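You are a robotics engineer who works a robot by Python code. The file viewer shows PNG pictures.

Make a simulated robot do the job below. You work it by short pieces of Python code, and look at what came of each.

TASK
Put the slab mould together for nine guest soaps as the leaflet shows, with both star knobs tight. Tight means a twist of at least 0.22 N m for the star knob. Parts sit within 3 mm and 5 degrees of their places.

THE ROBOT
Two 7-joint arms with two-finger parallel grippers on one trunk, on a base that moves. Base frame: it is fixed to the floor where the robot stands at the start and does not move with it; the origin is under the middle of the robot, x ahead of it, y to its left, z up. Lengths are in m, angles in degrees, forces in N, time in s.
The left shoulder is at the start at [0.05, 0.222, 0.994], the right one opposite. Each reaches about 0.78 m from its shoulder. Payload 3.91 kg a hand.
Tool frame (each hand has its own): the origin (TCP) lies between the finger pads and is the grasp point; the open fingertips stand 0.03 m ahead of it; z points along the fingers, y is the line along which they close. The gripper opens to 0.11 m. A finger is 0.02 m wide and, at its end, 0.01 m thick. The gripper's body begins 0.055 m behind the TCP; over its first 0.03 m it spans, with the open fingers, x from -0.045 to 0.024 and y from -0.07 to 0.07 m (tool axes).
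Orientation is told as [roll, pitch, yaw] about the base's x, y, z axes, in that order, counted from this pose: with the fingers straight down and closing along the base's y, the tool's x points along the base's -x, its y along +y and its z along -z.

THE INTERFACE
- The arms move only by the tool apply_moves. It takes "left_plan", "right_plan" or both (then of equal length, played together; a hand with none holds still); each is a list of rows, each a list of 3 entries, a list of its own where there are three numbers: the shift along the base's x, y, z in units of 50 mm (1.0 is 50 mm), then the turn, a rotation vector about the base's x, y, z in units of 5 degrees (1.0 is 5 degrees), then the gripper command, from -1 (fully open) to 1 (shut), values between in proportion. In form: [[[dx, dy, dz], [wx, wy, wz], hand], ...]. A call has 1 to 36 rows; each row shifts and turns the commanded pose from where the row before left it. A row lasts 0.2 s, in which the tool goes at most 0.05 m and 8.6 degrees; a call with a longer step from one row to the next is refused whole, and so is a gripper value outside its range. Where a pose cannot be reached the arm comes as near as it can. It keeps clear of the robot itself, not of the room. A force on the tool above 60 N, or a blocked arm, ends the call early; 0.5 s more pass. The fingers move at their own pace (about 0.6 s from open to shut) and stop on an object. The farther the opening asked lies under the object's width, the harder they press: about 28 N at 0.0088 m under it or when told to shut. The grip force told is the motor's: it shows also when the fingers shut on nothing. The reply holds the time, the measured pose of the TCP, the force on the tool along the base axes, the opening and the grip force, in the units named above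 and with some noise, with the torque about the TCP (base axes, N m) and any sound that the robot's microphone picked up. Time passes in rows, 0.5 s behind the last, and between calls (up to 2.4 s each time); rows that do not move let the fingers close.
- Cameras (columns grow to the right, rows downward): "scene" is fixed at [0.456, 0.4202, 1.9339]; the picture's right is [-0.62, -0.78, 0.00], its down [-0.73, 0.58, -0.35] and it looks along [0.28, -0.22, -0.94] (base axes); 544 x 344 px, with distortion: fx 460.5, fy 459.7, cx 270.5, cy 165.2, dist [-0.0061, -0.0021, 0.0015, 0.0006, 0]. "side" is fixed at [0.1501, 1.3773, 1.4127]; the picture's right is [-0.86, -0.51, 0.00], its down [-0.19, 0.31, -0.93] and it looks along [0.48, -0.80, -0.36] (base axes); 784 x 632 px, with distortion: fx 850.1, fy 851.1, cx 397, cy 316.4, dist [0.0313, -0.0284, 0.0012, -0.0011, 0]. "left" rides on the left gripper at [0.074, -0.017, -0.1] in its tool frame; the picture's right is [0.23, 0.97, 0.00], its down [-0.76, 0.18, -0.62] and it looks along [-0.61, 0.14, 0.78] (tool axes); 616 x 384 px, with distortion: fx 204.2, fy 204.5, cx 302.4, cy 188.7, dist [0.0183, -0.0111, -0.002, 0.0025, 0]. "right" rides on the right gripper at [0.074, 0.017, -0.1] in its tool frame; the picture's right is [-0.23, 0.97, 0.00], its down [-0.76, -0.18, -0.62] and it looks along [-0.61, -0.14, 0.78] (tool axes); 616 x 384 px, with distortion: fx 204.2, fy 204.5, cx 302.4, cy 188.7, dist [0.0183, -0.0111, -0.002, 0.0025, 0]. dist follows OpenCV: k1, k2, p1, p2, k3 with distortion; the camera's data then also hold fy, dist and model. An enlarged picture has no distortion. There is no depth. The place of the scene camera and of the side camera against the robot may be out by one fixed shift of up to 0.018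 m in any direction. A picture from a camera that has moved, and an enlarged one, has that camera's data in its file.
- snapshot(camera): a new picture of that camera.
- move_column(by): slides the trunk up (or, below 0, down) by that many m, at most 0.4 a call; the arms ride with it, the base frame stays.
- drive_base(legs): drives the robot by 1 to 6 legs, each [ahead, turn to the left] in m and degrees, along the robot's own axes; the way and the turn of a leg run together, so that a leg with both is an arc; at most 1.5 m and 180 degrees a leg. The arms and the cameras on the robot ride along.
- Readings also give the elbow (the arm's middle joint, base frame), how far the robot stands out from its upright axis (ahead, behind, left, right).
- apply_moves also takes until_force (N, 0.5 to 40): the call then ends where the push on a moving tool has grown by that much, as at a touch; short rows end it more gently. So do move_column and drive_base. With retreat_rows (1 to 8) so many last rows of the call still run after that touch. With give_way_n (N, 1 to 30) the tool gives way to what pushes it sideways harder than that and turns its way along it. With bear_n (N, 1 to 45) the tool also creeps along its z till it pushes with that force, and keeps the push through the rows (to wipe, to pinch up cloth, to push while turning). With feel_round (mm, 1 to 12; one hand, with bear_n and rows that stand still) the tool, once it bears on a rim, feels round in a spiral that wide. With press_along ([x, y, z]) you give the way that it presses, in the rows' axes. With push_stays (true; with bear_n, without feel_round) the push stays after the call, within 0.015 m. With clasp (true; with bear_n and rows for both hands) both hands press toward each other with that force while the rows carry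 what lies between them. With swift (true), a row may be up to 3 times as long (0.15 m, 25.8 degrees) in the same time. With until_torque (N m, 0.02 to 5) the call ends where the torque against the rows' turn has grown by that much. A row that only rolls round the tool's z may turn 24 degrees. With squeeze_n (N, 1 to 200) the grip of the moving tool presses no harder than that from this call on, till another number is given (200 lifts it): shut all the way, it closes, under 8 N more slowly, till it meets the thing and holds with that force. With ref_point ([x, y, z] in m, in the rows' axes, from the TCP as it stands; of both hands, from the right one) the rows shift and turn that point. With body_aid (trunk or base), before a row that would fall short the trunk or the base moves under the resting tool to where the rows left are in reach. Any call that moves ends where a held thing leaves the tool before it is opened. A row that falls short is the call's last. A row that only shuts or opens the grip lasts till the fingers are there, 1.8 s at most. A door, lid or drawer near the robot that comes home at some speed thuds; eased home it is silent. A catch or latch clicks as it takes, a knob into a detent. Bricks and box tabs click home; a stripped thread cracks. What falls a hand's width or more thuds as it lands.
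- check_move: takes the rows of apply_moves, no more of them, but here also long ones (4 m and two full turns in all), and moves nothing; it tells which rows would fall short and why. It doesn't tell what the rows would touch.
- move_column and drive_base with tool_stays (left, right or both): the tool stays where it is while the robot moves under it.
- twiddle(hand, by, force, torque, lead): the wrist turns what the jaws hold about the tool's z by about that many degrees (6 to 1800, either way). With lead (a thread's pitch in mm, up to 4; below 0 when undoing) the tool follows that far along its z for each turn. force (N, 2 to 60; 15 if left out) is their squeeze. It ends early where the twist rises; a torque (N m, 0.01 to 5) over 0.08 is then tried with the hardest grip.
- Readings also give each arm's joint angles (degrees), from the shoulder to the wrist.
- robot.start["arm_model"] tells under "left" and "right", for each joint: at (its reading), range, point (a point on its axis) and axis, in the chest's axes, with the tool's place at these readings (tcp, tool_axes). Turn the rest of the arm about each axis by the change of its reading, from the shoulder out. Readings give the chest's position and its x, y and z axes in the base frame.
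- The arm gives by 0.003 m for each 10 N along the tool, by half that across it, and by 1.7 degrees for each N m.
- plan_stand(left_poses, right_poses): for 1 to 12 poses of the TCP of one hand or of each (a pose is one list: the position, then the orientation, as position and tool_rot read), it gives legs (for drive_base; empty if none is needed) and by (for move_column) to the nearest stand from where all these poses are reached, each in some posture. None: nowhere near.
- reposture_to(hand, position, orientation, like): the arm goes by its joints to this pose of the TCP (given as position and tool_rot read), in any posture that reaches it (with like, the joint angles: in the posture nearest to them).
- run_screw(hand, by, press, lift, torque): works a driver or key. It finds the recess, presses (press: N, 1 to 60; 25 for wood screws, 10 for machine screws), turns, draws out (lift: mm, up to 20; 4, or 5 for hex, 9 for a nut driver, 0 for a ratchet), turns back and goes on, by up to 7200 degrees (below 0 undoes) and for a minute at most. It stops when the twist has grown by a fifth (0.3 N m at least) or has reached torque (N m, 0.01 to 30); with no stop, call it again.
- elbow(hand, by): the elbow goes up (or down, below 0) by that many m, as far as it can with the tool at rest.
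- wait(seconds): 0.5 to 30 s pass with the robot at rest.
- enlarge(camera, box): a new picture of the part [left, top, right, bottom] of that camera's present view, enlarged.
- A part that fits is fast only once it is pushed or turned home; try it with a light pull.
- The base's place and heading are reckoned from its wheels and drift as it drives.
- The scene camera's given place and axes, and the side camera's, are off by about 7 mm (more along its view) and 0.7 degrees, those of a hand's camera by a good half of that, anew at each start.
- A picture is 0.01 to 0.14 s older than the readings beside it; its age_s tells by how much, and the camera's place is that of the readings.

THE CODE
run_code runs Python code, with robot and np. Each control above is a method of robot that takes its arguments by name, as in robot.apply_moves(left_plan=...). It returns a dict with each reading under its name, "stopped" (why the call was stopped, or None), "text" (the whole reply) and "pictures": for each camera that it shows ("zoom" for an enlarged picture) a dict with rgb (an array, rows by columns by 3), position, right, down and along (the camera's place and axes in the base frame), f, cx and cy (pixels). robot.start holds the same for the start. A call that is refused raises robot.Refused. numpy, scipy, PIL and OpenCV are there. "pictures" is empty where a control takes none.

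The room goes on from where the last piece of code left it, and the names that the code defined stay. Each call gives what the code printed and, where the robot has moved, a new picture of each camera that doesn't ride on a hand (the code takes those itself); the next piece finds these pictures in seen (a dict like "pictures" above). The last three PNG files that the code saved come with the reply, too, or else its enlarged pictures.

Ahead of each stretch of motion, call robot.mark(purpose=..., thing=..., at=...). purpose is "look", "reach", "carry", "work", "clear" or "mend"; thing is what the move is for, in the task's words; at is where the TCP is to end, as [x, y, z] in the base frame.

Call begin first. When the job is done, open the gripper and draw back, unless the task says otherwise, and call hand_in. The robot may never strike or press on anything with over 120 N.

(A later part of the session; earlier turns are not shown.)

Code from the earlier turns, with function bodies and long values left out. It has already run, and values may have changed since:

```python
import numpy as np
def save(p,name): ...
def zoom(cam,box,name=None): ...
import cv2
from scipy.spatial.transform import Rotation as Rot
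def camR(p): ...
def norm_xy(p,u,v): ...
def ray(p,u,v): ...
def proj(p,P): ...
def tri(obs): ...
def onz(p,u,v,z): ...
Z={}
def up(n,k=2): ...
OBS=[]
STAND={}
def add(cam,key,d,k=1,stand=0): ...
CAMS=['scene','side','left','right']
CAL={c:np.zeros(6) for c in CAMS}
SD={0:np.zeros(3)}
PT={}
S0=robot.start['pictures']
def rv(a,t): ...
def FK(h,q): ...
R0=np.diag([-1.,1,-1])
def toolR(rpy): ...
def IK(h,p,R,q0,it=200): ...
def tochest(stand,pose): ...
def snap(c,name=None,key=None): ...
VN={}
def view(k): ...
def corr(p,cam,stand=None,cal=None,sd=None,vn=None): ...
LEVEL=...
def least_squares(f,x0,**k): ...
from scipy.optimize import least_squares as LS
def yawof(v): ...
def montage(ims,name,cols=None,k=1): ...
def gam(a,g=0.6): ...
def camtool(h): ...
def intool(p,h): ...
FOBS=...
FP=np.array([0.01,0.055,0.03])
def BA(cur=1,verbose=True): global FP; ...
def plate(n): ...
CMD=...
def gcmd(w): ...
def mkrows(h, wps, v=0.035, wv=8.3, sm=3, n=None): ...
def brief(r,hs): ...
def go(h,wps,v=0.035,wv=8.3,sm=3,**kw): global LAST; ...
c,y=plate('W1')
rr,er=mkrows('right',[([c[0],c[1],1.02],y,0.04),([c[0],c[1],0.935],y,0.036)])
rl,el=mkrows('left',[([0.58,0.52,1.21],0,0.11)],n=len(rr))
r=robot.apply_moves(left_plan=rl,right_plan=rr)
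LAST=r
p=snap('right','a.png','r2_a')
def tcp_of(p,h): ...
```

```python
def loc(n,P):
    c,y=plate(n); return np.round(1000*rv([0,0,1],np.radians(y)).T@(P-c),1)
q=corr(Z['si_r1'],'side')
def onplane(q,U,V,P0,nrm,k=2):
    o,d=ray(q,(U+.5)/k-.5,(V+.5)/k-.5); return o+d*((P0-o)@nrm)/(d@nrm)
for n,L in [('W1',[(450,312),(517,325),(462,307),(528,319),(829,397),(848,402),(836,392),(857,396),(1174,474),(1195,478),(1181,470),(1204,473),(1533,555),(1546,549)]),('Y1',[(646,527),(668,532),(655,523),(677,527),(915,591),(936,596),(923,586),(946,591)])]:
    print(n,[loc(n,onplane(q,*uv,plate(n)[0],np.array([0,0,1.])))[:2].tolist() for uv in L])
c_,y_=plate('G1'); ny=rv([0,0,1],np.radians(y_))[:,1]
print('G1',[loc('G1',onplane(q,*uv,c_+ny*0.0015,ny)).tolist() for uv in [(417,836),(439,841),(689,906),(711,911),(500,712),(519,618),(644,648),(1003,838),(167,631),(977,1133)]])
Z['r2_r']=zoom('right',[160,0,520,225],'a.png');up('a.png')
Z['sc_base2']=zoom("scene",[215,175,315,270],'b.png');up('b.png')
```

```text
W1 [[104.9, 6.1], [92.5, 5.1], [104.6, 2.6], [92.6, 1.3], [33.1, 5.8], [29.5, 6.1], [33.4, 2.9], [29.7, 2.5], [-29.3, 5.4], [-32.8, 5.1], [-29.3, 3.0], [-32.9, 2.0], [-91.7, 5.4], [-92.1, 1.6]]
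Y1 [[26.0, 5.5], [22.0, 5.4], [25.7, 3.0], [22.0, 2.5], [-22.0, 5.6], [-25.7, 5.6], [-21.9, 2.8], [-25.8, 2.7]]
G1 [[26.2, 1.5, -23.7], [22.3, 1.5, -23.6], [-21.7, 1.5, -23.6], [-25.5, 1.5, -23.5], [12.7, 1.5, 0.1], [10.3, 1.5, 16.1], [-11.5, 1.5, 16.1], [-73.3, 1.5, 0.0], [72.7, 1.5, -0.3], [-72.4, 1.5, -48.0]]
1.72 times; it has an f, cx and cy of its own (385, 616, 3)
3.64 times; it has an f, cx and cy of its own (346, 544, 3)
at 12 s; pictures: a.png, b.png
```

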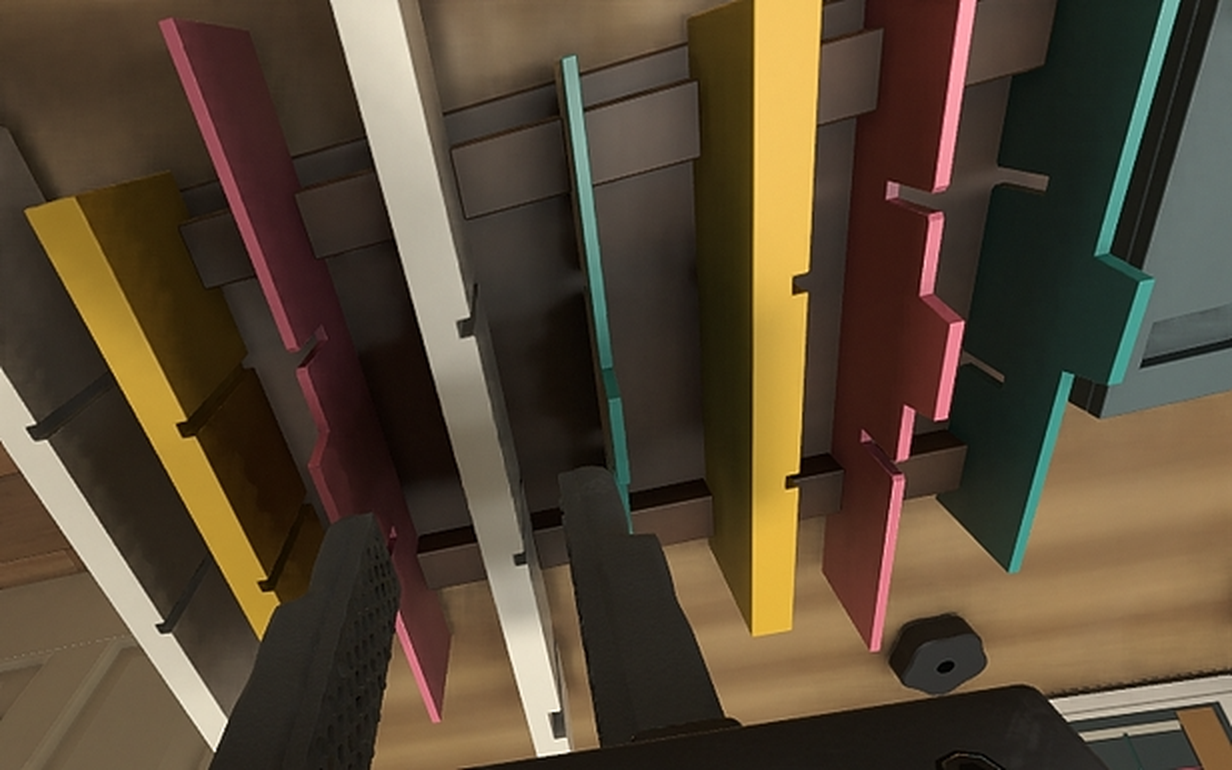

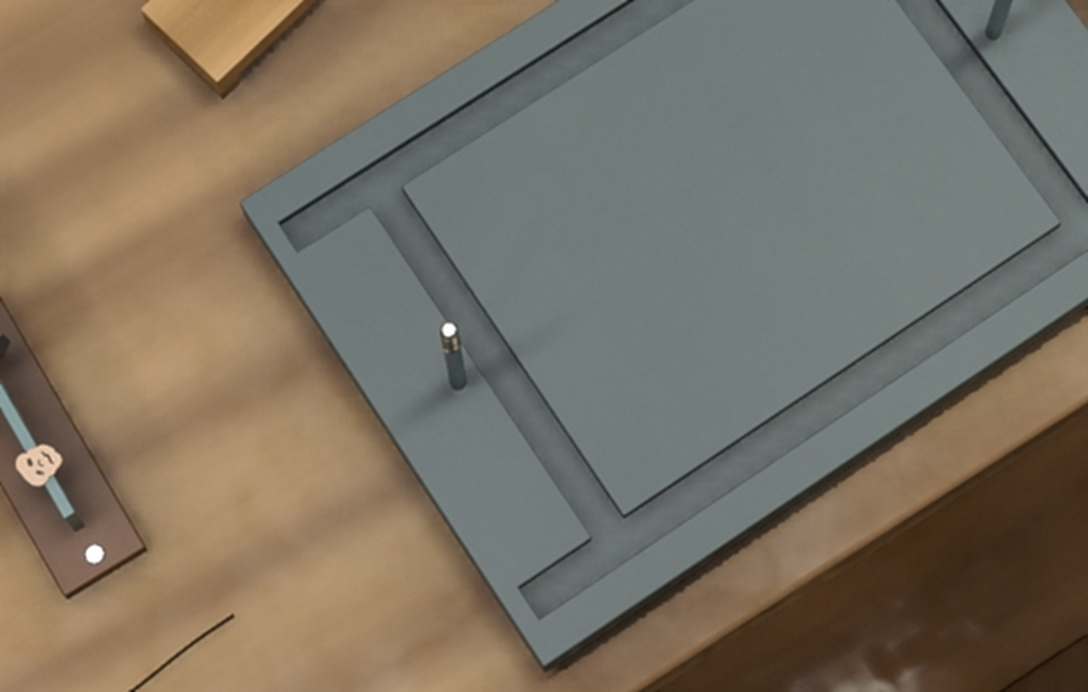

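```python
OBS[:]=[o for o in OBS if o[1]!='sc_base']
add('scene','sc_base2',dict(FL=(241,203),gFLo=(278,221),gFLi=(298,251),eFL=(371,209),iFL=(405,187),iNL=(625,514),eNL=(590,538),gNLi=(518,586),gNLo=(540,619),NL=(545,665),iNR=(1058,223),sLtop=(448.5,329.5),B1b=(220,81),B1a=(141,8)),2)
add('right','r2_r',dict(Y2nb=(25,211),Y2ng=(76,198),P2n=(167,21),P2f=(436,722),G2n=(569,57),Y1fb=(753,636),Y1fg=(792,631),P1f=(875,652),G1f=(1014,573),G1tf=(1114,384),G1tn=(1147,279),P1tn=(956,321),P1tf=(941,420),G2tn=(615,399),KR=(946,666),FR=(1100,418)),2,1)
BA(1)
def hand_true(key,h):
    p=corr(Z[key],h,STAND[key],cal={h:np.zeros(6)},vn=VN[view(key)]); return tcp_of(p,h)
print(hand_true('r2_r','right'),CMD['right'],plate('W1'))
```

```text
sc_r1 rms 0.52 worst P1tn [1.2845 1.1313]
rf_b [ 0.0861  3.0601  0.3702 -2.6601]
{'scene': array([ 0.0005, -0.0012, -0.0191,  0.0011, -0.0057,  0.0005]), 'side': array([ 0.0052, -0.0095, -0.0146,  0.0041, -0.0038, -0.001 ]), 'left': array([ 0.0034,  0.0038,  0.0066,  0.0002,  0.0087, -0.0023]), 'right': array([ 0.0025,  0.0017,  0.0016,  0.0018,  0.0038, -0.007 ])} {0: array([-0.0067,  0.0061, -0.001 ]), 1: array([ 0., -0., -0.])} {'l1': array([ 0.0016, -0.0004,  0.0007,  0.0006, -0.0001, -0.    ]), 'r0': array([-0.0001,  0.0001, -0.0008,  0.0002,  0.0009, -0.    ]), 'r1': array([-0.0001,  0.0006, -0.0008, -0.0001, -0.0014,  0.0004]), 'r2': array([-0.0012, -0.0004,  0.0006, -0.0001,  0.0012,  0.0004])} [0.0098 0.0557 0.0299]
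(array([ 0.6951, -0.141 ,  0.9342]), array([-0.1459,  0.1146, -6.5349])) {'p': array([ 0.6945, -0.1407,  0.935 ]), 'yaw': np.float64(-6.301644920220438), 'w': np.float64(0.036)} (array([ 0.6957, -0.141 ,  0.8639]), np.float64(-6.2703749040944725))
at 12 s; pictures: none, as the robot has not moved
```

```python
q=corr(intool(Z['rf_b'],'right'),'right')
print([np.round(1000*onplane(q,*uv,np.array([0.01,0,0]),np.array([1.,0,0]),1),1).tolist() for uv in [(182,100),(280,97),(360,190),(434,193),(534,305),(615,384)]])
from scipy.ndimage import map_coordinates, gaussian_filter
def poly_edges(P): return [(np.array(P[i],float),np.array(P[(i+1)%len(P)],float)) for i in range(len(P))]
def wall_model(L,T,H,gr):
    pts=[(-L,-T),(L,-T),(L,T)]; boxes=[]; xs=L
    for a,b,d in sorted(gr,reverse=True):
        pts+=[(b,T),(b,T-d),(a,T-d),(a,T)]; boxes+=[((b,-T,-H),(xs,T,0)),((a,-T,-H),(b,T-d,0))]; xs=a
    pts.append((-L,T)); boxes+=[((-L,-T,-H),(xs,T,0)),((-L,-T,-H),(L,T-4,0))]
    E=poly_edges([(x,y,0) for x,y in pts])+poly_edges([(x,y,-H) for x,y in pts])+[(np.array([x,y,0.]),np.array([x,y,-H])) for x,y in pts]
    return dict(E=[(a/1000,b/1000) for a,b in E],B=np.array(boxes,float)/1000)
def div_model(L,T,s,top):
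    H=48;w=1.9
    if top: pts=[(-L,-H),(L,-H),(L,0),(s+w,0),(s+w,-24.4),(s-w,-24.4),(s-w,0),(12.9,0),(10.9,16),(-10.9,16),(-12.9,0),(-s+w,0),(-s+w,-24.4),(-s-w,-24.4),(-s-w,0),(-L,0)]; z=(-H,-24.4)
    else: pts=[(-L,-H),(-s-w,-H),(-s-w,-23.6),(-s+w,-23.6),(-s+w,-H),(s-w,-H),(s-w,-23.6),(s+w,-23.6),(s+w,-H),(L,-H),(L,0),(12.9,0),(10.9,16),(-10.9,16),(-12.9,0),(-L,0)]; z=(-23.6,0)
    E=poly_edges([(x,T,z_) for x,z_ in pts])+poly_edges([(x,-T,z_) for x,z_ in pts])+[(np.array([x,-T,z_]),np.array([x,T,z_])) for x,z_ in pts]
    B=[((-L,-T,z[0]),(L,T,z[1])),((-L,-T,-H),(-s-w,T,0)),((-s+w,-T,-H),(s-w,T,0)),((s+w,-T,-H),(L,T,0)),((-11.5,-T,-5),(11.5,T,16))]
    return dict(E=[(a/1000,b/1000) for a,b in E],B=np.array(B,float)/1000)
def base_model():
    X,Y,gi,go_,gl,ci,co,D=96,141.6,69.2,82.3,134.8,91.6,105.2,5
    outer=[(-go_,-gl),(-gi,-gl),(-gi,-co),(gi,-co),(gi,-gl),(go_,-gl),(go_,gl),(gi,gl),(gi,co),(-gi,co),(-gi,gl),(-go_,gl)]
    inner=[(-gi,-ci),(gi,-ci),(gi,ci),(-gi,ci)]; rim=[(-X,-Y),(X,-Y),(X,Y),(-X,Y)]
    E=sum([poly_edges([(x,y,0) for x,y in p]) for p in (outer,inner,rim)],[])
    B=[((-X,-Y,-18),(X,Y,-D)),((-gi,-ci,-18),(gi,ci,0))]
    for s in(1,-1):
        for a,b in [((go_,-Y,-18),(X,Y,0)),((-X,gl,-18),(X,Y,0)),((-gi,co,-18),(gi,Y,0)),((-3.3,110,0),(3.3,116.6,74))]:
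            a=np.array(a)*[s,s,1];b=np.array(b)*[s,s,1];B.append((np.minimum(a,b),np.maximum(a,b)))
    return dict(E=[(a/1000,b/1000) for a,b in E],B=np.array(B,float)/1000)
MOD={'W':wall_model(133.8,5.5,55,[(-104.7,-92.2,4),(-33.1,-29.3,3),(29.3,33.1,3),(92.2,104.7,4)]),'Y':wall_model(73.7,5.5,55,[(-25.8,-22,3),(22,25.8,3)]),'P':div_model(95.3,1.25,31.2,True),'G':div_model(72.8,1.25,23.9,False),'M':base_model()}
POSE={}
for n in ['W1','W2','Y1','Y2','P1','P2','G1','G2']:
    c,y=plate(n); POSE[n]=(c,rv([0,0,1],np.radians(y)))
C=np.mean([PT[n] for n in ['NL','NR','FL','FR','iNL','iNR','iFL','iFR']],0)
yb=yawof(PT['NL']+PT['FL']-PT['NR']-PT['FR']+PT['iNL']+PT['iFL']-PT['iNR']-PT['iFR'])-90
POSE['M']=(C,rv([0,0,1],np.radians(yb)))
def hand_boxes(h):
    w=max(CMD[h].get('held',CMD[h]['w']),0)/2; m=0.002
    B=[((-0.05,-0.075,-0.16),(0.026,0.075,-0.054)),((-0.05,-0.05,-0.25),(0.05,0.05,-0.15))]
    for s in(1,-1):
        for t,z0,z1,xx in [(0.011,0.0,0.03+m,0.010+m),(0.02,-0.06,0.012,0.012+m)]:
            y=sorted([s*(w-0.001),s*(w+t+m)]); B.append(((-xx,y[0],z0),(xx,y[1],z1)))
    return np.array(B)
def visible(P,o,skipcam=None):
    vis=np.ones(len(P),bool)
    L=[(MOD[n[0]]['B'],*POSE[n],0.0002) for n in POSE]+[(hand_boxes(h),CMD[h]['p'],toolR([0,0,CMD[h]['yaw']]),0) for h in CMD]
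    for h in CMD:
        if h!=skipcam: L.append((np.array([((0.04,-0.03,-0.15),(0.105,0.045,-0.085))]),CMD[h]['p'],toolR([0,0,CMD[h]['yaw']]),0))
    for B,t,R,e in L:
        a=(P-t)@R; d=(o-t)@R-a; d[np.abs(d)<1e-9]=1e-9
        for lo,hi in B:
            t1=(lo+e-a)/d;t2=(hi-e-a)/d; tn=np.minimum(t1,t2).max(1); tf=np.maximum(t1,t2).min(1)
            vis&=~((tn<tf)&(tf>0)&(tn<0.98))
    return vis
def samples(m):
    if 'S' not in m:
        S=[];D=[];I=[]
        for i,(a,b) in enumerate(m['E']):
            L=np.linalg.norm(b-a); n=max(1,int(min(L/0.0012,4+L/0.006)))
            for k in range(n): S.append(a+(b-a)*(k+1)/(n+1)); D.append((b-a)/L); I.append(i)
        m['S']=np.array(S);m['D']=np.array(D);m['I']=np.array(I)
    return m['S'],m['D']
def find_edges(pic,P,D,rng_mm,thr=2.0):
    if 'sm' not in pic: pic['sm']=[gaussian_filter(np.asarray(pic['rgb'],float)[:,:,i],0.8) for i in range(3)]
    uv=proj(pic,P); t=proj(pic,P+D*1e-3)-uv; tl=np.linalg.norm(t,axis=1); t/=tl[:,None]+1e-9; n=np.stack([-t[:,1],t[:,0]],1)
    dep=(P-pic['position'])@np.array(pic['along']); ppm=pic['f']/np.maximum(dep,1e-3)/1000
    rng=np.clip(rng_mm*ppm,2.0,25); H,W=pic['sm'][0].shape
    ok=(dep>0.02)&(uv[:,0]>rng+3)&(uv[:,0]<W-rng-4)&(uv[:,1]>rng+3)&(uv[:,1]<H-rng-4)&(tl>0.25*ppm)
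    s=np.linspace(-1,1,41)[None,:]*rng[:,None]; G=0
    for im in pic['sm']:
        g=0
        for k in(-1.5,0,1.5):
            for sg in(1,-1):
                X=uv[:,None,:]+n[:,None,:]*(s+0.5*sg)[:,:,None]+t[:,None,:]*k
                g=g+sg*map_coordinates(im,[X[...,1],X[...,0]],order=1,mode='nearest')/3
        G=G+g**2
    G=np.sqrt(G/3); j=np.argmax(G*np.exp(-0.5*(s/rng[:,None])**2),1); i=np.arange(len(P)); gm=G[i,j]
    w=np.clip(G-0.75*gm[:,None],0,None)*(np.abs(s-s[i,j][:,None])<1.5); off=(w*s).sum(1)/(w.sum(1)+1e-9)
    ok&=(gm>thr)&(gm>=G[:,0])&(gm>=G[:,-1])&(j>1)&(j<39)
    return uv+n*off[:,None],n,ok,np.clip(gm/8,0,1)
def upd(t,R,x): return t+x[:3],Rot.from_rotvec(x[3:]).as_matrix()@R
def fit_part(name,pics,rngs=(2.5,1.5,0.8,0.6),prior=(0.005,0.03),verbose=True):
    S,D=samples(MOD[name[0]])
    for rg in rngs:
        t,R=POSE[name]; P=t+S@R.T; Dw=D@R.T; M=[]
        for p in pics:
            v=np.where(visible(P,np.array(p['position']),p.get('cam')))[0]
            if len(v)==0: M.append((p,S[:0],np.zeros((0,2)),np.zeros((0,2)),np.zeros(0))); continue
            e,n,ok,w=find_edges(p,P[v],Dw[v],rg); M.append((p,S[v][ok],e[ok],n[ok],w[ok]))
        def res(x,split=False):
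            t2,R2=upd(t,R,x); o=[w*((proj(p,t2+s@R2.T)-e)*n).sum(1) if len(s) else np.zeros(0) for p,s,e,n,w in M]
            return o if split else np.concatenate(o+[0.3*x[:3]/prior[0],0.3*x[3:]/prior[1]])
        r=LS(res,np.zeros(6),x_scale=1e-3,loss='cauchy',f_scale=max(0.4,rg*0.8 if rg>1 else 0.4)); POSE[name]=upd(t,R,r.x)
    if verbose: print(name,'n/med:',[(len(o),round(float(np.median(np.abs(o))),2)) if len(o) else 0 for o in res(r.x,True)])
    return POSE[name]
def fit_cam(pics,names,rngs=(3,1.5,0.8,0.6),prior=(0.003,0.004),verbose=True):
    P=np.vstack([POSE[n][0]+samples(MOD[n[0]])[0]@POSE[n][1].T for n in names]); D=np.vstack([samples(MOD[n[0]])[1]@POSE[n][1].T for n in names])
    v=visible(P,np.array(pics[0]['position']),pics[0].get('cam')); P=P[v];D=D[v]; t0=np.array(pics[0]['position']);Rc=camR(pics[0]); x=np.zeros(6)
    def setc(p,x):
        t,R=upd(t0,Rc,x); p.update(position=t,right=R[:,0],down=R[:,1],along=R[:,2]); return p
    for rg in rngs:
        M=[]
        for p in pics:
            e,n,ok,w=find_edges(p,P,D,rg); M.append((p,P[ok],e[ok],n[ok],w[ok]))
        def res(x): return np.concatenate([w*((proj(setc(p,x),s)-e)*n).sum(1) for p,s,e,n,w in M if len(s)]+[x[:3]/prior[0]*.1,x[3:]/prior[1]*.1]*30)
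        r=LS(res,x,x_scale=1e-3,loss='cauchy',f_scale=max(0.4,rg*0.8 if rg>1 else 0.4)); x=r.x; o=res(x)[:-180]
    if verbose: print('cam',pics[0].get('cam'),len(o),round(float(np.median(np.abs(o))),2),np.round(x[:3]*1000,1),np.round(np.degrees(x[3:]),2))
    return x
def overlay(p,names,k=1):
    im=np.ascontiguousarray(np.asarray(p['rgb']).astype(np.uint8)); im=cv2.resize(im,None,fx=k,fy=k,interpolation=cv2.INTER_CUBIC)
    for n in names:
        P=POSE[n][0]+samples(MOD[n[0]])[0]@POSE[n][1].T; P=P[visible(P,np.array(p['position']),p.get('cam'))]
        if len(P)==0: continue
        for u,v in (proj(p,P)+.5)*k-.5:
            if 0<=u<im.shape[1]-1 and 0<=v<im.shape[0]-1: cv2.circle(im,(int(round(u*16)),int(round(v*16))),12,(255,0,0) if n[0] in'MWYG' else (0,255,255),-1,cv2.LINE_AA,4)
    return im
def cp(key,cam):
    p=corr(Z[key],cam,STAND.get(key),vn=VN.get(view(key))); p['cam']=cam; return p
def show(n):
    t,R=POSE[n]; print(n,np.round(t*1000,1),np.round(Rot.from_matrix(R).as_euler('xyz',degrees=True),2))
sv={h:dict(CMD[h]) for h in CMD}
CMD['right']=dict(p=np.array([0.6822,0.008,1.291]),yaw=-0.5,w=0.11); CMD['left']=dict(p=np.array([0.6291,0.3587,1.2425]),yaw=-0.25,w=0.11)
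pics=[cp(k,c) for k,c in [('si_base','side'),('si_r1','side'),('si_r2','side'),('sc_base2','scene'),('sc_r1','scene'),('sc_r2','scene'),('sc_r3','scene'),('r1_r','right'),('r1_b','right'),('l1_b','left'),('l1_r','left')]]
for n in POSE: show(n); fit_part(n,pics,rngs=(1,0.7,0.6),verbose=n in('M','G1')); show(n)
montage([overlay(pics[1],list(POSE))],'a.png')
CMD.update(sv)
```

```text
[[10.0, 55.8, 30.3], [10.0, 64.8, 26.1], [10.0, 64.5, 4.0], [10.0, 69.7, 1.0], [10.0, 68.8, -18.1], [10.0, 69.0, -29.0]]
W1 [ 695.7 -141.   863.9] [ 0.    0.   -6.27]
W1 [ 695.6 -140.6  864.1] [-0.01 -0.17 -6.  ]
W2 [ 683.8 -251.1  863.9] [ 0.    0.   -6.26]
W2 [ 683.7 -250.9  864. ] [-0.31 -0.21 -5.82]
Y1 [703.7 -67.5 864. ] [ 0.    0.   -6.32]
Y1 [703.7 -67.4 864.1] [-0.43 -0.29 -5.81]
Y2 [ 687.8 -214.7  863.9] [ 0.    0.   -6.47]
Y2 [ 687.7 -214.   864.1] [-0.13 -0.27 -5.84]
P1 [707.4 -32.5 856.3] [ 0.    0.   -6.38]
P1 [707.4 -32.5 856.3] [ 2.09 -0.04 -6.01]
P2 [ 691.6 -179.6  856.1] [ 0.    0.   -6.35]
P2 [ 691.5 -179.3  856.3] [ 1.8  -0.07 -5.9 ]
G1 [711.4   4.2 856.3] [ 0.   0.  -6.3]
G1 n/med: [(142, 0.21), (191, 0.31), (50, 0.32), 0, (185, 0.37), 0, 0, (105, 0.28), (102, 0.28), (189, 0.28), (193, 0.27)]
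G1 [711.4   4.1 856.4] [ 1.94 -0.19 -5.84]
G2 [ 699.6 -106.2  856. ] [ 0.    0.   -6.36]
G2 [ 699.5 -106.   856.1] [ 1.9  -0.1  -5.82]
M [678.  186.4 821. ] [ 0.    0.   -4.58]
M n/med: [(466, 0.14), (117, 0.43), (36, 0.66), (107, 0.19), (87, 0.41), 0, 0, (158, 0.56), (348, 0.51), (466, 0.44), (97, 0.44)]
M [678.  186.2 821.5] [-0.   -0.31 -4.62]
at 12 s; pictures: a.png
```

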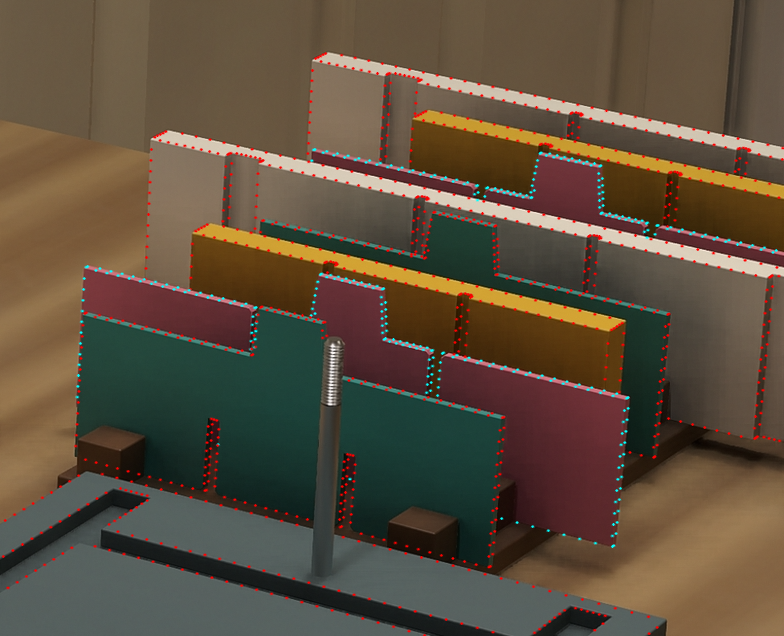

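```python
sv={h:dict(CMD[h]) for h in CMD}
CMD['right']=dict(p=np.array([0.6822,0.008,1.291]),yaw=-0.5,w=0.11); CMD['left']=dict(p=np.array([0.6291,0.3587,1.2425]),yaw=-0.25,w=0.11)
def resid(name,pics,rg=1.0):
    S,D=samples(MOD[name[0]]); t,R=POSE[name]; P=t+S@R.T; Dw=D@R.T; o=[]
    for p in pics:
        v=np.where(visible(P,np.array(p['position']),p.get('cam')))[0]
        if len(v)==0: o.append(0); continue
        e,n,ok,w=find_edges(p,P[v],Dw[v],rg); d=((proj(p,P[v])-e)*n).sum(1)[ok]; o.append((len(d),round(float(np.median(np.abs(d))),2)) if len(d) else 0)
    print(o)
resid('W2',pics); print(POSE['W2'][1]); print(POSE['W2'][0]+POSE['W2'][1]@[0.1338,0.0055,0],PT['W2fg'],POSE['W2'][0]+POSE['W2'][1]@[-0.1338,0.0055,0],PT['W2ng'])
a=overlay(pics[7],['W2','W1'])
c,y=plate('W2'); POSE['W2']=(c,rv([0,0,1],np.radians(y))); resid('W2',pics)
montage([a,overlay(pics[7],['W2'])],'a.png')
CMD.update(sv)
```

```text
[0, (133, 0.54), (238, 0.53), 0, 0, (220, 0.51), (143, 0.57), (372, 0.47), 0, 0, (135, 0.27)]
[[ 0.9948  0.1014 -0.0031]
 [-0.1014  0.9948  0.0057]
 [ 0.0036 -0.0054  1.    ]]
[ 0.8174 -0.2589  0.8645] [ 0.8182 -0.2603  0.8638] [ 0.5511 -0.2318  0.8635] [ 0.5508 -0.2309  0.8639]
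[0, (131, 0.66), (236, 0.7), 0, 0, (213, 0.75), (147, 0.79), (369, 0.32), 0, 0, (143, 0.6)]
at 12 s; pictures: a.png
```

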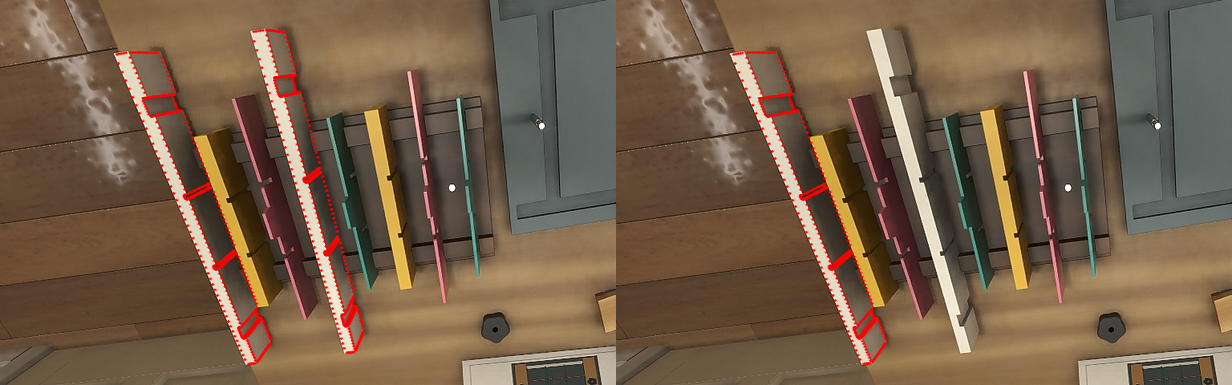

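```python
DIM=dict(WL=134.5,WT=5.5,WH=55.3,Wa=92.5,Wb=105.1,Wd=4,Wc=31.3,Ww=1.9,Wn=3,YL=74.1,Yc=24,PL=95.7,GL=73.1,DT=1.25,DH=48.2,tb=12.9,tt=10.9,th=16,X=96.4,Y=142.3,gi=69.5,go=82.7,gl=135.4,ci=92,co=105.7)
def build(d):
    def div(L,T,s,top):
        H=d['DH'];w=d['Ww'];tb,tt,th=d['tb'],d['tt'],d['th']
        if top: pts=[(-L,-H),(L,-H),(L,0),(s+w,0),(s+w,-24.4),(s-w,-24.4),(s-w,0),(tb,0),(tt,th),(-tt,th),(-tb,0),(-s+w,0),(-s+w,-24.4),(-s-w,-24.4),(-s-w,0),(-L,0)]; z=(-H,-24.4)
        else: pts=[(-L,-H),(-s-w,-H),(-s-w,-23.6),(-s+w,-23.6),(-s+w,-H),(s-w,-H),(s-w,-23.6),(s+w,-23.6),(s+w,-H),(L,-H),(L,0),(tb,0),(tt,th),(-tt,th),(-tb,0),(-L,0)]; z=(-23.6,0)
        E=poly_edges([(x,T,z_) for x,z_ in pts])+poly_edges([(x,-T,z_) for x,z_ in pts])+[(np.array([x,-T,z_]),np.array([x,T,z_])) for x,z_ in pts]
        B=[((-L,-T,z[0]),(L,T,z[1])),((-L,-T,-H),(-s-w,T,0)),((-s+w,-T,-H),(s-w,T,0)),((s+w,-T,-H),(L,T,0)),((-tt,-T,-5),(tt,T,th)),((-tt-1,-T,-5),(tt+1,T,th/2))]
        return dict(E=[(a/1000,b/1000) for a,b in E],B=np.array(B,float)/1000)
    X,Y,gi,go_,gl,ci,co=[d[k] for k in('X','Y','gi','go','gl','ci','co')];D=5
    outer=[(-go_,-gl),(-gi,-gl),(-gi,-co),(gi,-co),(gi,-gl),(go_,-gl),(go_,gl),(gi,gl),(gi,co),(-gi,co),(-gi,gl),(-go_,gl)]
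    E=sum([poly_edges([(x,y,0) for x,y in p]) for p in (outer,[(-gi,-ci),(gi,-ci),(gi,ci),(-gi,ci)],[(-X,-Y),(X,-Y),(X,Y),(-X,Y)])],[])
    B=[((-X,-Y,-18),(X,Y,-D)),((-gi,-ci,-18),(gi,ci,0))]
    for s in(1,-1):
        for a,b in [((go_,-Y,-18),(X,Y,0)),((-X,gl,-18),(X,Y,0)),((-gi,co,-18),(gi,Y,0)),((-3.8,110,0),(3.8,117.6,75))]:
            a=np.array(a)*[s,s,1];b=np.array(b)*[s,s,1];B.append((np.minimum(a,b),np.maximum(a,b)))
    w=d['Ww']
    return {'W':wall_model(d['WL'],d['WT'],d['WH'],[(-d['Wb'],-d['Wa'],d['Wd']),(-d['Wc']-w,-d['Wc']+w,d['Wn']),(d['Wc']-w,d['Wc']+w,d['Wn']),(d['Wa'],d['Wb'],d['Wd'])]),'Y':wall_model(d['YL'],d['WT'],d['WH'],[(-d['Yc']-w,-d['Yc']+w,d['Wn']),(d['Yc']-w,d['Yc']+w,d['Wn'])]),'P':div(d['PL'],d['DT'],d['Wc'],True),'G':div(d['GL'],d['DT'],d['Yc'],False),'M':dict(E=[(a/1000,b/1000) for a,b in E],B=np.array(B,float)/1000)}
def samples(m):
    if 'S' not in m:
        S=[];D=[];I=[];F=[]
        for i,(a,b) in enumerate(m['E']):
            L=np.linalg.norm(b-a); n=max(1,int(L/0.003))
            for k in range(n): S.append(a+(b-a)*(k+1)/(n+1)); D.append((b-a)/L); I.append(i); F.append((k+1)/(n+1))
        m['S']=np.array(S);m['D']=np.array(D);m['I']=np.array(I);m['F']=np.array(F)
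    return m['S'],m['D']
H1={'right':dict(p=np.array([0.6822,0.008,1.291]),yaw=-0.5,w=0.11),'left':dict(p=np.array([0.6291,0.3587,1.2425]),yaw=-0.25,w=0.11)}
H2={h:dict(CMD[h]) for h in CMD}; H0={h:dict(p=np.array([0,0,5.]),yaw=0,w=0.1) for h in CMD}
Z['si_base3']=zoom("side",[390,335,510,440]);Z['si_base4']=zoom("side",[470,335,590,440]);Z['sc_base3']=zoom("scene",[262,143,362,215]);Z['sc_base4']=zoom("scene",[220,195,320,268])
VIEWS={'side':([cp(k,'side') for k in('si_base3','si_base4','si_r1','si_r2')],H0),'scene':([cp(k,'scene') for k in('sc_base3','sc_base4','sc_r1','sc_r2','sc_r3')],H0),'r1':([cp(k,'right') for k in('r1_r','r1_b')],H1),'l1':([cp(k,'left') for k in('l1_r','l1_b')],H1),'r2':([cp('r2_r','right')],H2),'r0':([cp('r0_r','right'),cp('r0_base','right')],{'left':H0['left'],'right':dict(p=np.array([0.420,-0.182,1.131]),yaw=0,w=0.11)})}
def setcam(p,t,R): p.update(position=t,right=R[:,0],down=R[:,1],along=R[:,2]); return p
def joint(rg):
    global MOD
    MOD=build(DIM); names=list(POSE); dk=list(DIM); J={}
    for m in MOD: samples(MOD[m]); J[m]=np.zeros(MOD[m]['S'].shape+(len(dk),))
    for j,k in enumerate(dk):
        M2=build({**DIM,k:DIM[k]+0.1})
        for m in MOD:
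            E=np.array(M2[m]['E'])[MOD[m]['I']]; F=MOD[m]['F'][:,None]; J[m][:,:,j]=(E[:,0]*(1-F)+E[:,1]*F-MOD[m]['S'])/1e-4
    M=[]; vk=list(VIEWS); c0=[(np.array(VIEWS[v][0][0]['position']),camR(VIEWS[v][0][0])) for v in vk]
    for vi,v in enumerate(vk):
        CMD.update(VIEWS[v][1])
        for ni,nm in enumerate(names):
            S,D=samples(MOD[nm[0]]);t,R=POSE[nm];P=t+S@R.T; vis=visible(P,c0[vi][0],VIEWS[v][0][0]['cam'])
            if nm!='M': vis&=(S[:,2]>-0.03)|(np.abs(S[:,0])>0.085)
            vv=np.where(vis)[0]
            if not len(vv): continue
            for p in VIEWS[v][0]:
                e,n,ok,w=find_edges(p,P[vv],(D@R.T)[vv],rg)
                if ok.any(): M.append((vi,ni,p,vv[ok],e[ok],n[ok],w[ok]))
    CMD.update(H2); nd=len(dk); nv=len(vk); x=np.zeros(nd+6*nv+6*len(names))
    def res(x):
        o=[];cs=[upd(*c0[i],x[nd+6*i:nd+6*i+6]) for i in range(nv)]; ps=[upd(*POSE[n],x[nd+6*nv+6*i:nd+6*nv+6*i+6]) for i,n in enumerate(names)]
        SS={m:MOD[m]['S']+J[m]@x[:nd] for m in MOD}
        for vi,ni,p,idx,e,n,w in M:
            Q=(ps[ni][0]+SS[names[ni][0]][idx]@ps[ni][1].T-cs[vi][0])@cs[vi][1]; uv=Q[:,:2]/Q[:,2:]*p['f']+[p['cx'],p['cy']]; o.append(w*((uv-e)*n).sum(1))
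        return np.concatenate(o)
    r0_=res(x); Jm=np.array([(res(x+1e-6*np.eye(len(x))[i])-r0_)/1e-6 for i in range(len(x))]).T
    lam=np.full(len(x),0.3/0.003); lam[0]=1e7; im=nd+6*nv+6*names.index('M'); lam[im:im+6]=1e7
    for it in range(10):
        r=r0_+Jm@x; w=1/(1+(r/0.35)**2); x=-np.linalg.solve(Jm.T@(Jm*w[:,None])+np.diag(lam**2),Jm.T@(w*r0_))
    print('med',np.median(np.abs(r0_)),np.median(np.abs(res(x))),len(r0_))
    for j,k in enumerate(dk): DIM[k]+=x[j]*1000
    for i,v in enumerate(vk):
        for p in VIEWS[v][0]: setcam(p,*upd(*c0[i],x[nd+6*i:nd+6*i+6]))
    for i,n in enumerate(names): POSE[n]=upd(*POSE[n],x[nd+6*nv+6*i:nd+6*nv+6*i+6])
    MOD=build(DIM)
for n in ['W1','W2','Y1','Y2','P1','P2','G1','G2']:
    c,y=plate(n); POSE[n]=(c,rv([0,0,1],np.radians(y))@rv([1,0,0],0.033*(n[0] in 'PG')))
POSE['M']=(C,rv([0,0,1],np.radians(yb)))
for rg in(1,0.7,0.6,0.6): joint(rg)
print({k:round(float(v),2) for k,v in DIM.items()})
for n in POSE: show(n)
```

```text
6.07 times; it has an f, cx and cy of its own (636, 784, 3)
6.07 times; it has an f, cx and cy of its own (636, 784, 3)
4.79 times; it has an f, cx and cy of its own (346, 544, 3)
4.73 times; it has an f, cx and cy of its own (346, 544, 3)
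med 0.44805447418683986 0.11914251564703861 15494
med 0.11946763104887828 0.11953252369667389 15630
med 0.11952948602444817 0.11908199854131482 15641
med 0.11912335299550014 0.11911710117116507 15645
{'WL': 134.5, 'WT': 5.95, 'WH': 55.29, 'Wa': 92.22, 'Wb': 105.25, 'Wd': 4.42, 'Wc': 31.41, 'Ww': 2.04, 'Wn': 3.51, 'YL': 74.15, 'Yc': 23.98, 'PL': 95.63, 'GL': 73.22, 'DT': 1.52, 'DH': 47.71, 'tb': 12.86, 'tt': 10.94, 'th': 15.98, 'X': 96.6, 'Y': 142.35, 'gi': 69.59, 'go': 82.93, 'gl': 135.07, 'ci': 91.99, 'co': 105.13}
W1 [ 695.9 -141.1  863.5] [-0.12  0.02 -6.15]
W2 [ 684.1 -251.4  863.3] [-0.15  0.03 -6.15]
Y1 [703.8 -67.6 863.6] [-0.52  0.01 -6.15]
Y2 [ 688.1 -214.6  863.4] [-0.7   0.01 -6.14]
P1 [707.6 -32.6 855.8] [ 1.96  0.02 -6.14]
P2 [ 691.8 -179.5  855.6] [ 2.04  0.03 -6.14]
G1 [711.5   4.1 855.9] [ 1.96  0.02 -6.17]
G2 [ 699.7 -106.1  855.7] [ 1.89  0.03 -6.18]
M [678.  186.4 821. ] [ 0.    0.   -4.58]
at 12 s; pictures: 066_zoom.png, 067_zoom.png, 068_zoom.png
```

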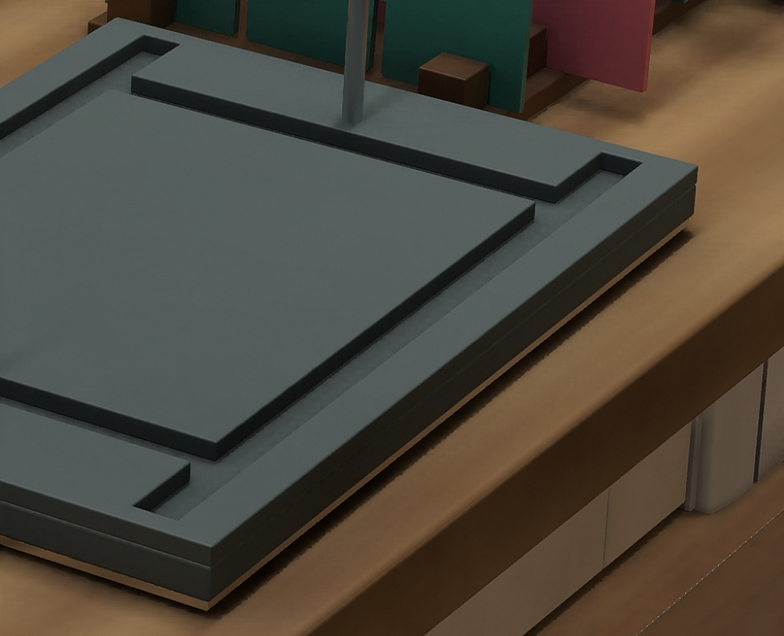

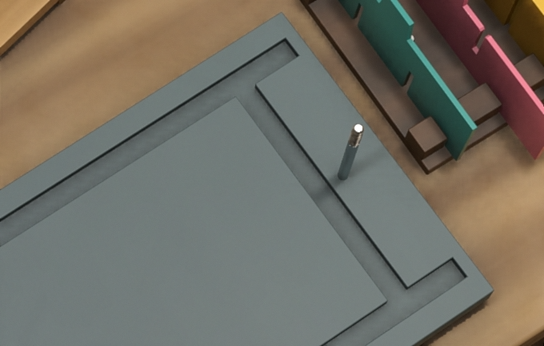

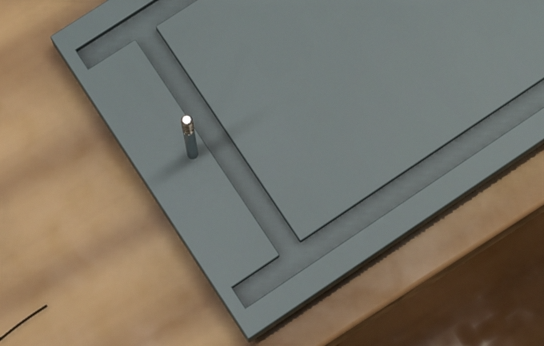

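```python
FIX={v:(np.array(VIEWS[v][0][0]['position']),camR(VIEWS[v][0][0])) for v in('side','scene')}
def mount(h):
    pc,Rc=camtool(h); e=CAL[h]; return pc+Rc@e[:3],Rc@Rot.from_rotvec(e[3:]).as_matrix()
def hand_from(p,h):
    pc,Rc=mount(h); R=camR(p)@Rc.T; return np.array(p['position'])-R@pc,R
def rpy(R): return Rot.from_matrix(R@R0.T).as_euler('xyz',degrees=True)
OFF={'left':np.zeros(3),'right':np.zeros(3)}
def hand_guess(h): return CMD[h]['p']+OFF[h],toolR([0,0,CMD[h]['yaw']])
def place_cam(p,cam):
    p=dict(p); p['cam']=cam
    if cam in FIX: return setcam(p,*FIX[cam])
    t,R=hand_guess(cam); pc,Rc=mount(cam); return setcam(p,t+R@pc,R@Rc)
def zp(cam,box): return place_cam(robot.enlarge(camera=cam,box=[float(b) for b in box])['pictures']['zoom'],cam)
FULL={'side':S0['side'],'scene':S0['scene'],'left':Z['l2_a'],'right':Z['r2_a']}
def zaround(cam,P,minz=6):
    f=place_cam(FULL[cam],cam); uv=proj(f,P); H,W=f['rgb'].shape[:2]
    lo=uv.min(0)-3;hi=uv.max(0)+3; c=(lo+hi)/2; s=max((hi[0]-lo[0])/W,(hi[1]-lo[1])/H,1/minz); s=min(s,1); half=np.array([W,H])*s/2; c=np.clip(c,half,[W,H]-half)
    return zp(cam,[max(0,c[0]-half[0]),max(0,c[1]-half[1]),min(W,c[0]+half[0]),min(H,c[1]+half[1])])
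t,R=hand_from(VIEWS['r2'][0][0],'right'); print(t,rpy(R))
OFF['right']=t-CMD['right']['p']; dy=-6.15-rpy(R)[2]
tgt=POSE['W1'][0]+[0,0,0.007]-OFF['right']; yw=CMD['right']['yaw']+dy
r=go('right',[([tgt[0],tgt[1],0.912],yw,0.026,0.012),(tgt,yw,0.026,0.02)])
def grip(h,w,n=1,**kw):
    global LAST
    r=robot.apply_moves(**{h+'_plan':[[[0,0,0],[0,0,0],gcmd(w)]]*n},**kw); CMD[h]['w']=w; LAST=r
    if w==0: CMD[h]['held']=r[h+'_gripper_width']
    else: CMD[h].pop('held',None)
    brief(r,[h]); return r
if not r['stopped'] and np.linalg.norm(r['right_contact_force'])<3: r=grip('right',0)
p=zp('right',[150,0,470,200]); x=fit_cam([p],['W2','Y1','Y2','P1','P2','G1','G2']); t,R=hand_from(p,'right'); print(t,rpy(R))
montage([overlay(p,list(POSE),2)],'a.png')
```

```text
[ 0.6953 -0.1409  0.9339] [-0.1085 -0.0114 -6.3954]
t 13.2 stopped: None | chest [0.2591, 0.1993, 1.154]
right pos [0.6951, -0.1398, 0.8714] rot [0.2, 0.0, -6.0] F [0.1, 0.2, 0.0] M [0.02, -0.03, 0.0] w 0.0277 gf 0.1 q [100.6, 60.5, -121.9, 97.5, -87.5, 66.9, -139.3] | cmd [ 0.695  -0.1409  0.8716] -6.06
  > right joints allow a turn about the tool's z of: [310.0, -30.0]
t 13.7 stopped: None | chest [0.2591, 0.1991, 1.1539]
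right pos [0.6939, -0.1419, 0.8706] rot [0.1, 0.0, -6.1] F [0.6, -2.4, 0.7] M [-0.09, 0.0, -0.05] w 0.0116 gf 27.1 q [100.6, 60.5, -122.0, 97.5, -87.6, 66.9, -139.2] | cmd [ 0.695  -0.1409  0.8716] -6.06
  > right joints allow a turn about the tool's z of: [310.0, -30.0]
cam right 481 0.23 [ 0.1  0.8 -0.1] [-0.02 -0.11  0.  ]
[ 0.6962 -0.1403  0.8705] [-0.0065 -0.1106 -6.0559]
at 14 s; pictures: scene, side, a.png
```

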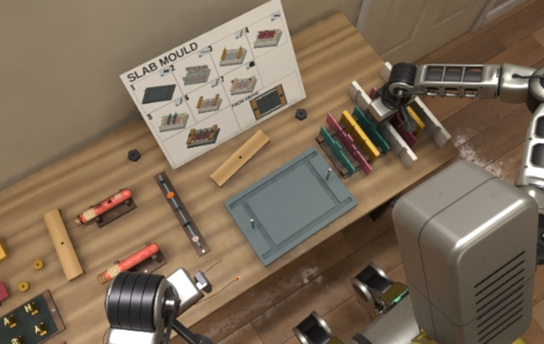

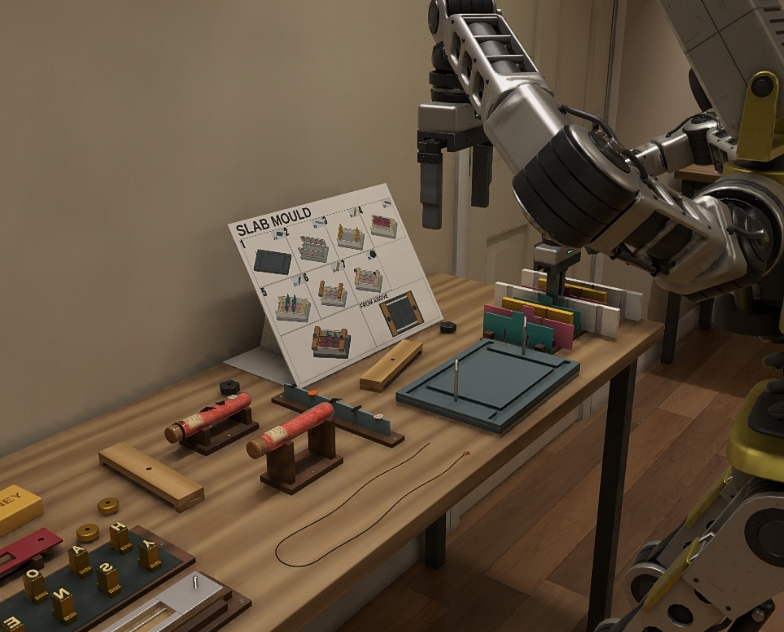

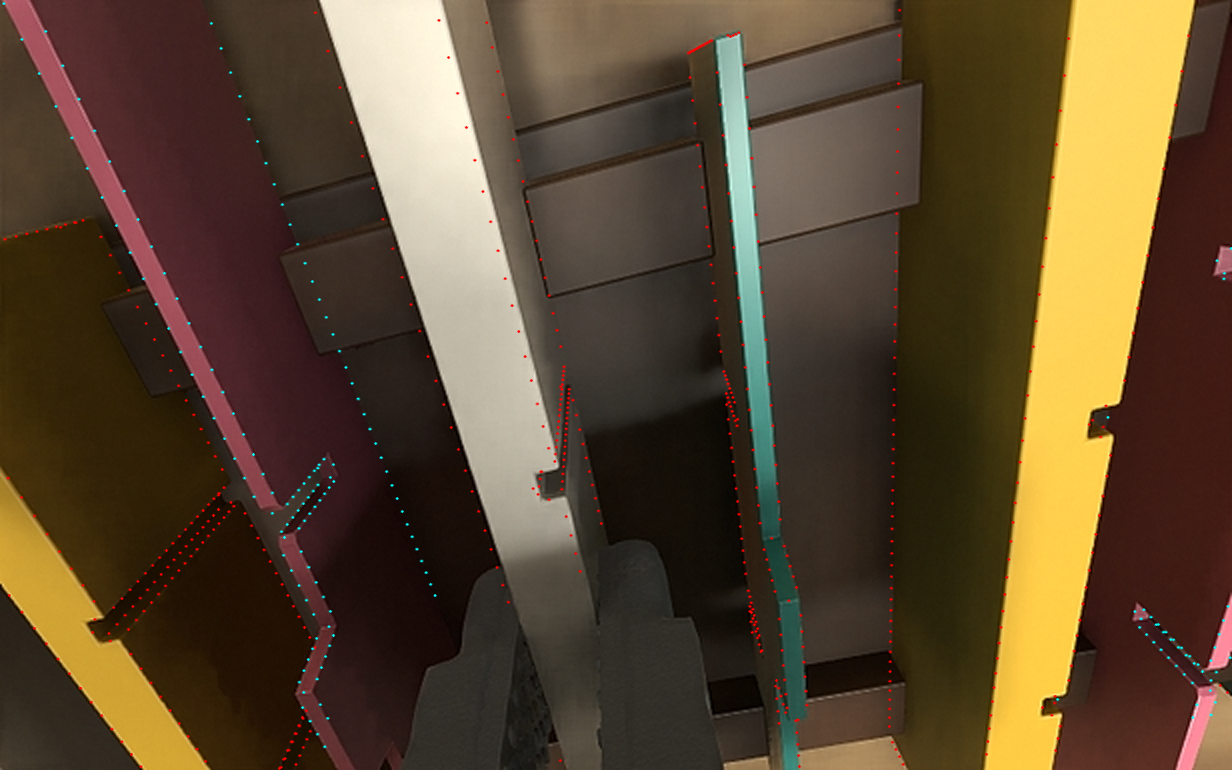

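```python
GR={}
def attach(n,h='right'):
    t,R=hand_guess(h); tp,Rp=POSE[n]; d=R.T@(tp-t); d[1]=0
    s=np.sign((R.T@Rp)[0,0]); GR[n]=(d,np.diag([s,-s,-1.]))
def follow(n,h='right'):
    t,R=hand_guess(h); POSE[n]=(t+R@GR[n][0],R@GR[n][1])
def Mw(x,y,z): return POSE['M'][0]+POSE['M'][1]@np.array([x,y,z])/1000
def rel(n):
    t,R=POSE[n];tm,Rm=POSE['M']; return 1000*Rm.T@(t-tm),Rm.T@R
def showrel(n):
    t,R=rel(n); L={'W':DIM['WL'],'Y':DIM['YL'],'P':DIM['PL'],'G':DIM['GL']}.get(n[0],90); H=DIM['WH'] if n[0] in 'WY' else DIM['DH']
    print(n,'top',np.round(t,2),'yaw %.2f'%yawof(R[:,0]),'tilt(x,y) %.2f %.2f'%(-np.degrees(R[1,2]),np.degrees(R[0,2])),'bottom ends',np.round(t+R@[L,0,-H],2),np.round(t+R@[-L,0,-H],2))
def part_pts(n,xs):
    t,R=POSE[n]; return np.array([t+R@[x,y,z] for x in xs for y in(-0.02,0.02) for z in(0.005,-0.065)])
def look(n,static,hand='right',show_='a.png',rngs=(3,2,1.2,0.7,0.6),fitbase=False):
    L={'W':DIM['WL'],'Y':DIM['YL'],'P':DIM['PL'],'G':DIM['GL']}.get(n[0],95)/1000+0.01
    ps=[zaround(c,part_pts(n,xs)) for c in('side','scene') for xs in((-L,0),(0,L))]
    if fitbase: o=POSE['M']; fit_part('M',ps,rngs=(1.5,0.8,0.6),prior=(0.002,0.002)); show('M'); POSE['M']=o
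    pl=[zaround('left',part_pts(n,(-L,L))),zaround('left',np.array([Mw(x,y,0) for x in(-96,96) for y in(-142,142)]))]
    fit_part(n,ps,rngs=rngs,verbose=False)
    fit_cam(pl,static,rngs=(3,2,1,0.7)); OFF['left']=hand_from(pl[0],'left')[0]-CMD['left']['p']
    fit_part(n,ps,rngs=(0.8,0.6)); showrel(n)
    fit_part(n,ps+pl[:1],rngs=(0.8,0.6)); showrel(n)
    global PS; PS=ps+pl
    if show_: montage([cv2.resize(overlay(p,[n]+static),(560,int(560*p['rgb'].shape[0]/p['rgb'].shape[1])),interpolation=cv2.INTER_AREA) for p in PS[:5]],show_,3)
OFF['right']=t-CMD['right']['p']; attach('W1')
tg=Mw(-76.26,0,60.3+7)-OFF['right']; p0=CMD['right']['p']; y0=CMD['right']['yaw']
robot.mark(purpose="carry",thing="first long wall of the slab mould",at=(tg-[0,0,0.01]).tolist())
wps=[(p0+[0,0,0.02],y0,0,0.012),([p0[0],p0[1],0.985],y0,0,0.025),([tg[0],tg[1],0.975],yb-90,0),(tg+[0,0,0.02],yb-90,0,0.025),(tg,yb-90,0,0.01)]
print(robot.check_move(right_plan=mkrows('right',wps)[0])['text'])
r=go('right',wps); follow('W1'); showrel('W1')
look('W1',['M'],fitbase=True)
```

```text
every row is in reach
t 18.7 stopped: None | chest [0.2592, 0.1992, 1.1543]
right pos [0.6002, 0.1915, 0.889] rot [0.0, 0.3, -94.3] F [-0.3, -0.3, -1.8] M [0.0, 0.01, -0.03] w 0.0115 gf 28.0 q [103.8, 10.7, -118.6, 109.3, -84.9, 61.2, 7.9] | cmd [0.6008 0.1919 0.8893] -94.58
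  > right joints allow a turn about the tool's z of: [190.0, -180.0]
W1 top [-76.26   0.22  60.29] yaw -90.00 tilt(x,y) -0.00 -0.00 bottom ends [ -76.26 -134.28    5.  ] [-76.26 134.72   5.  ]
M n/med: [(464, 0.22), (238, 0.34), (167, 0.13), (8, 0.2)]
M [678.2 186.2 820.9] [-0.03  0.02 -4.58]
cam left 605 0.14 [1.1 0.1 2.6] [ 0.02 -0.03 -0.19]
W1 n/med: [(246, 0.21), (248, 0.27), (48, 0.16), 0]
W1 top [-76.69  -0.81  60.85] yaw -89.57 tilt(x,y) 0.28 0.02 bottom ends [ -75.7  -135.04    4.92] [-77.71 133.95   6.22]
W1 n/med: [(246, 0.19), (248, 0.27), (48, 0.13), 0, (149, 0.16)]
W1 top [-76.72  -0.77  60.9 ] yaw -89.57 tilt(x,y) 0.28 0.04 bottom ends [ -75.75 -135.      4.97] [-77.78 133.99   6.27]
at 19 s; pictures: scene, side, a.png
```

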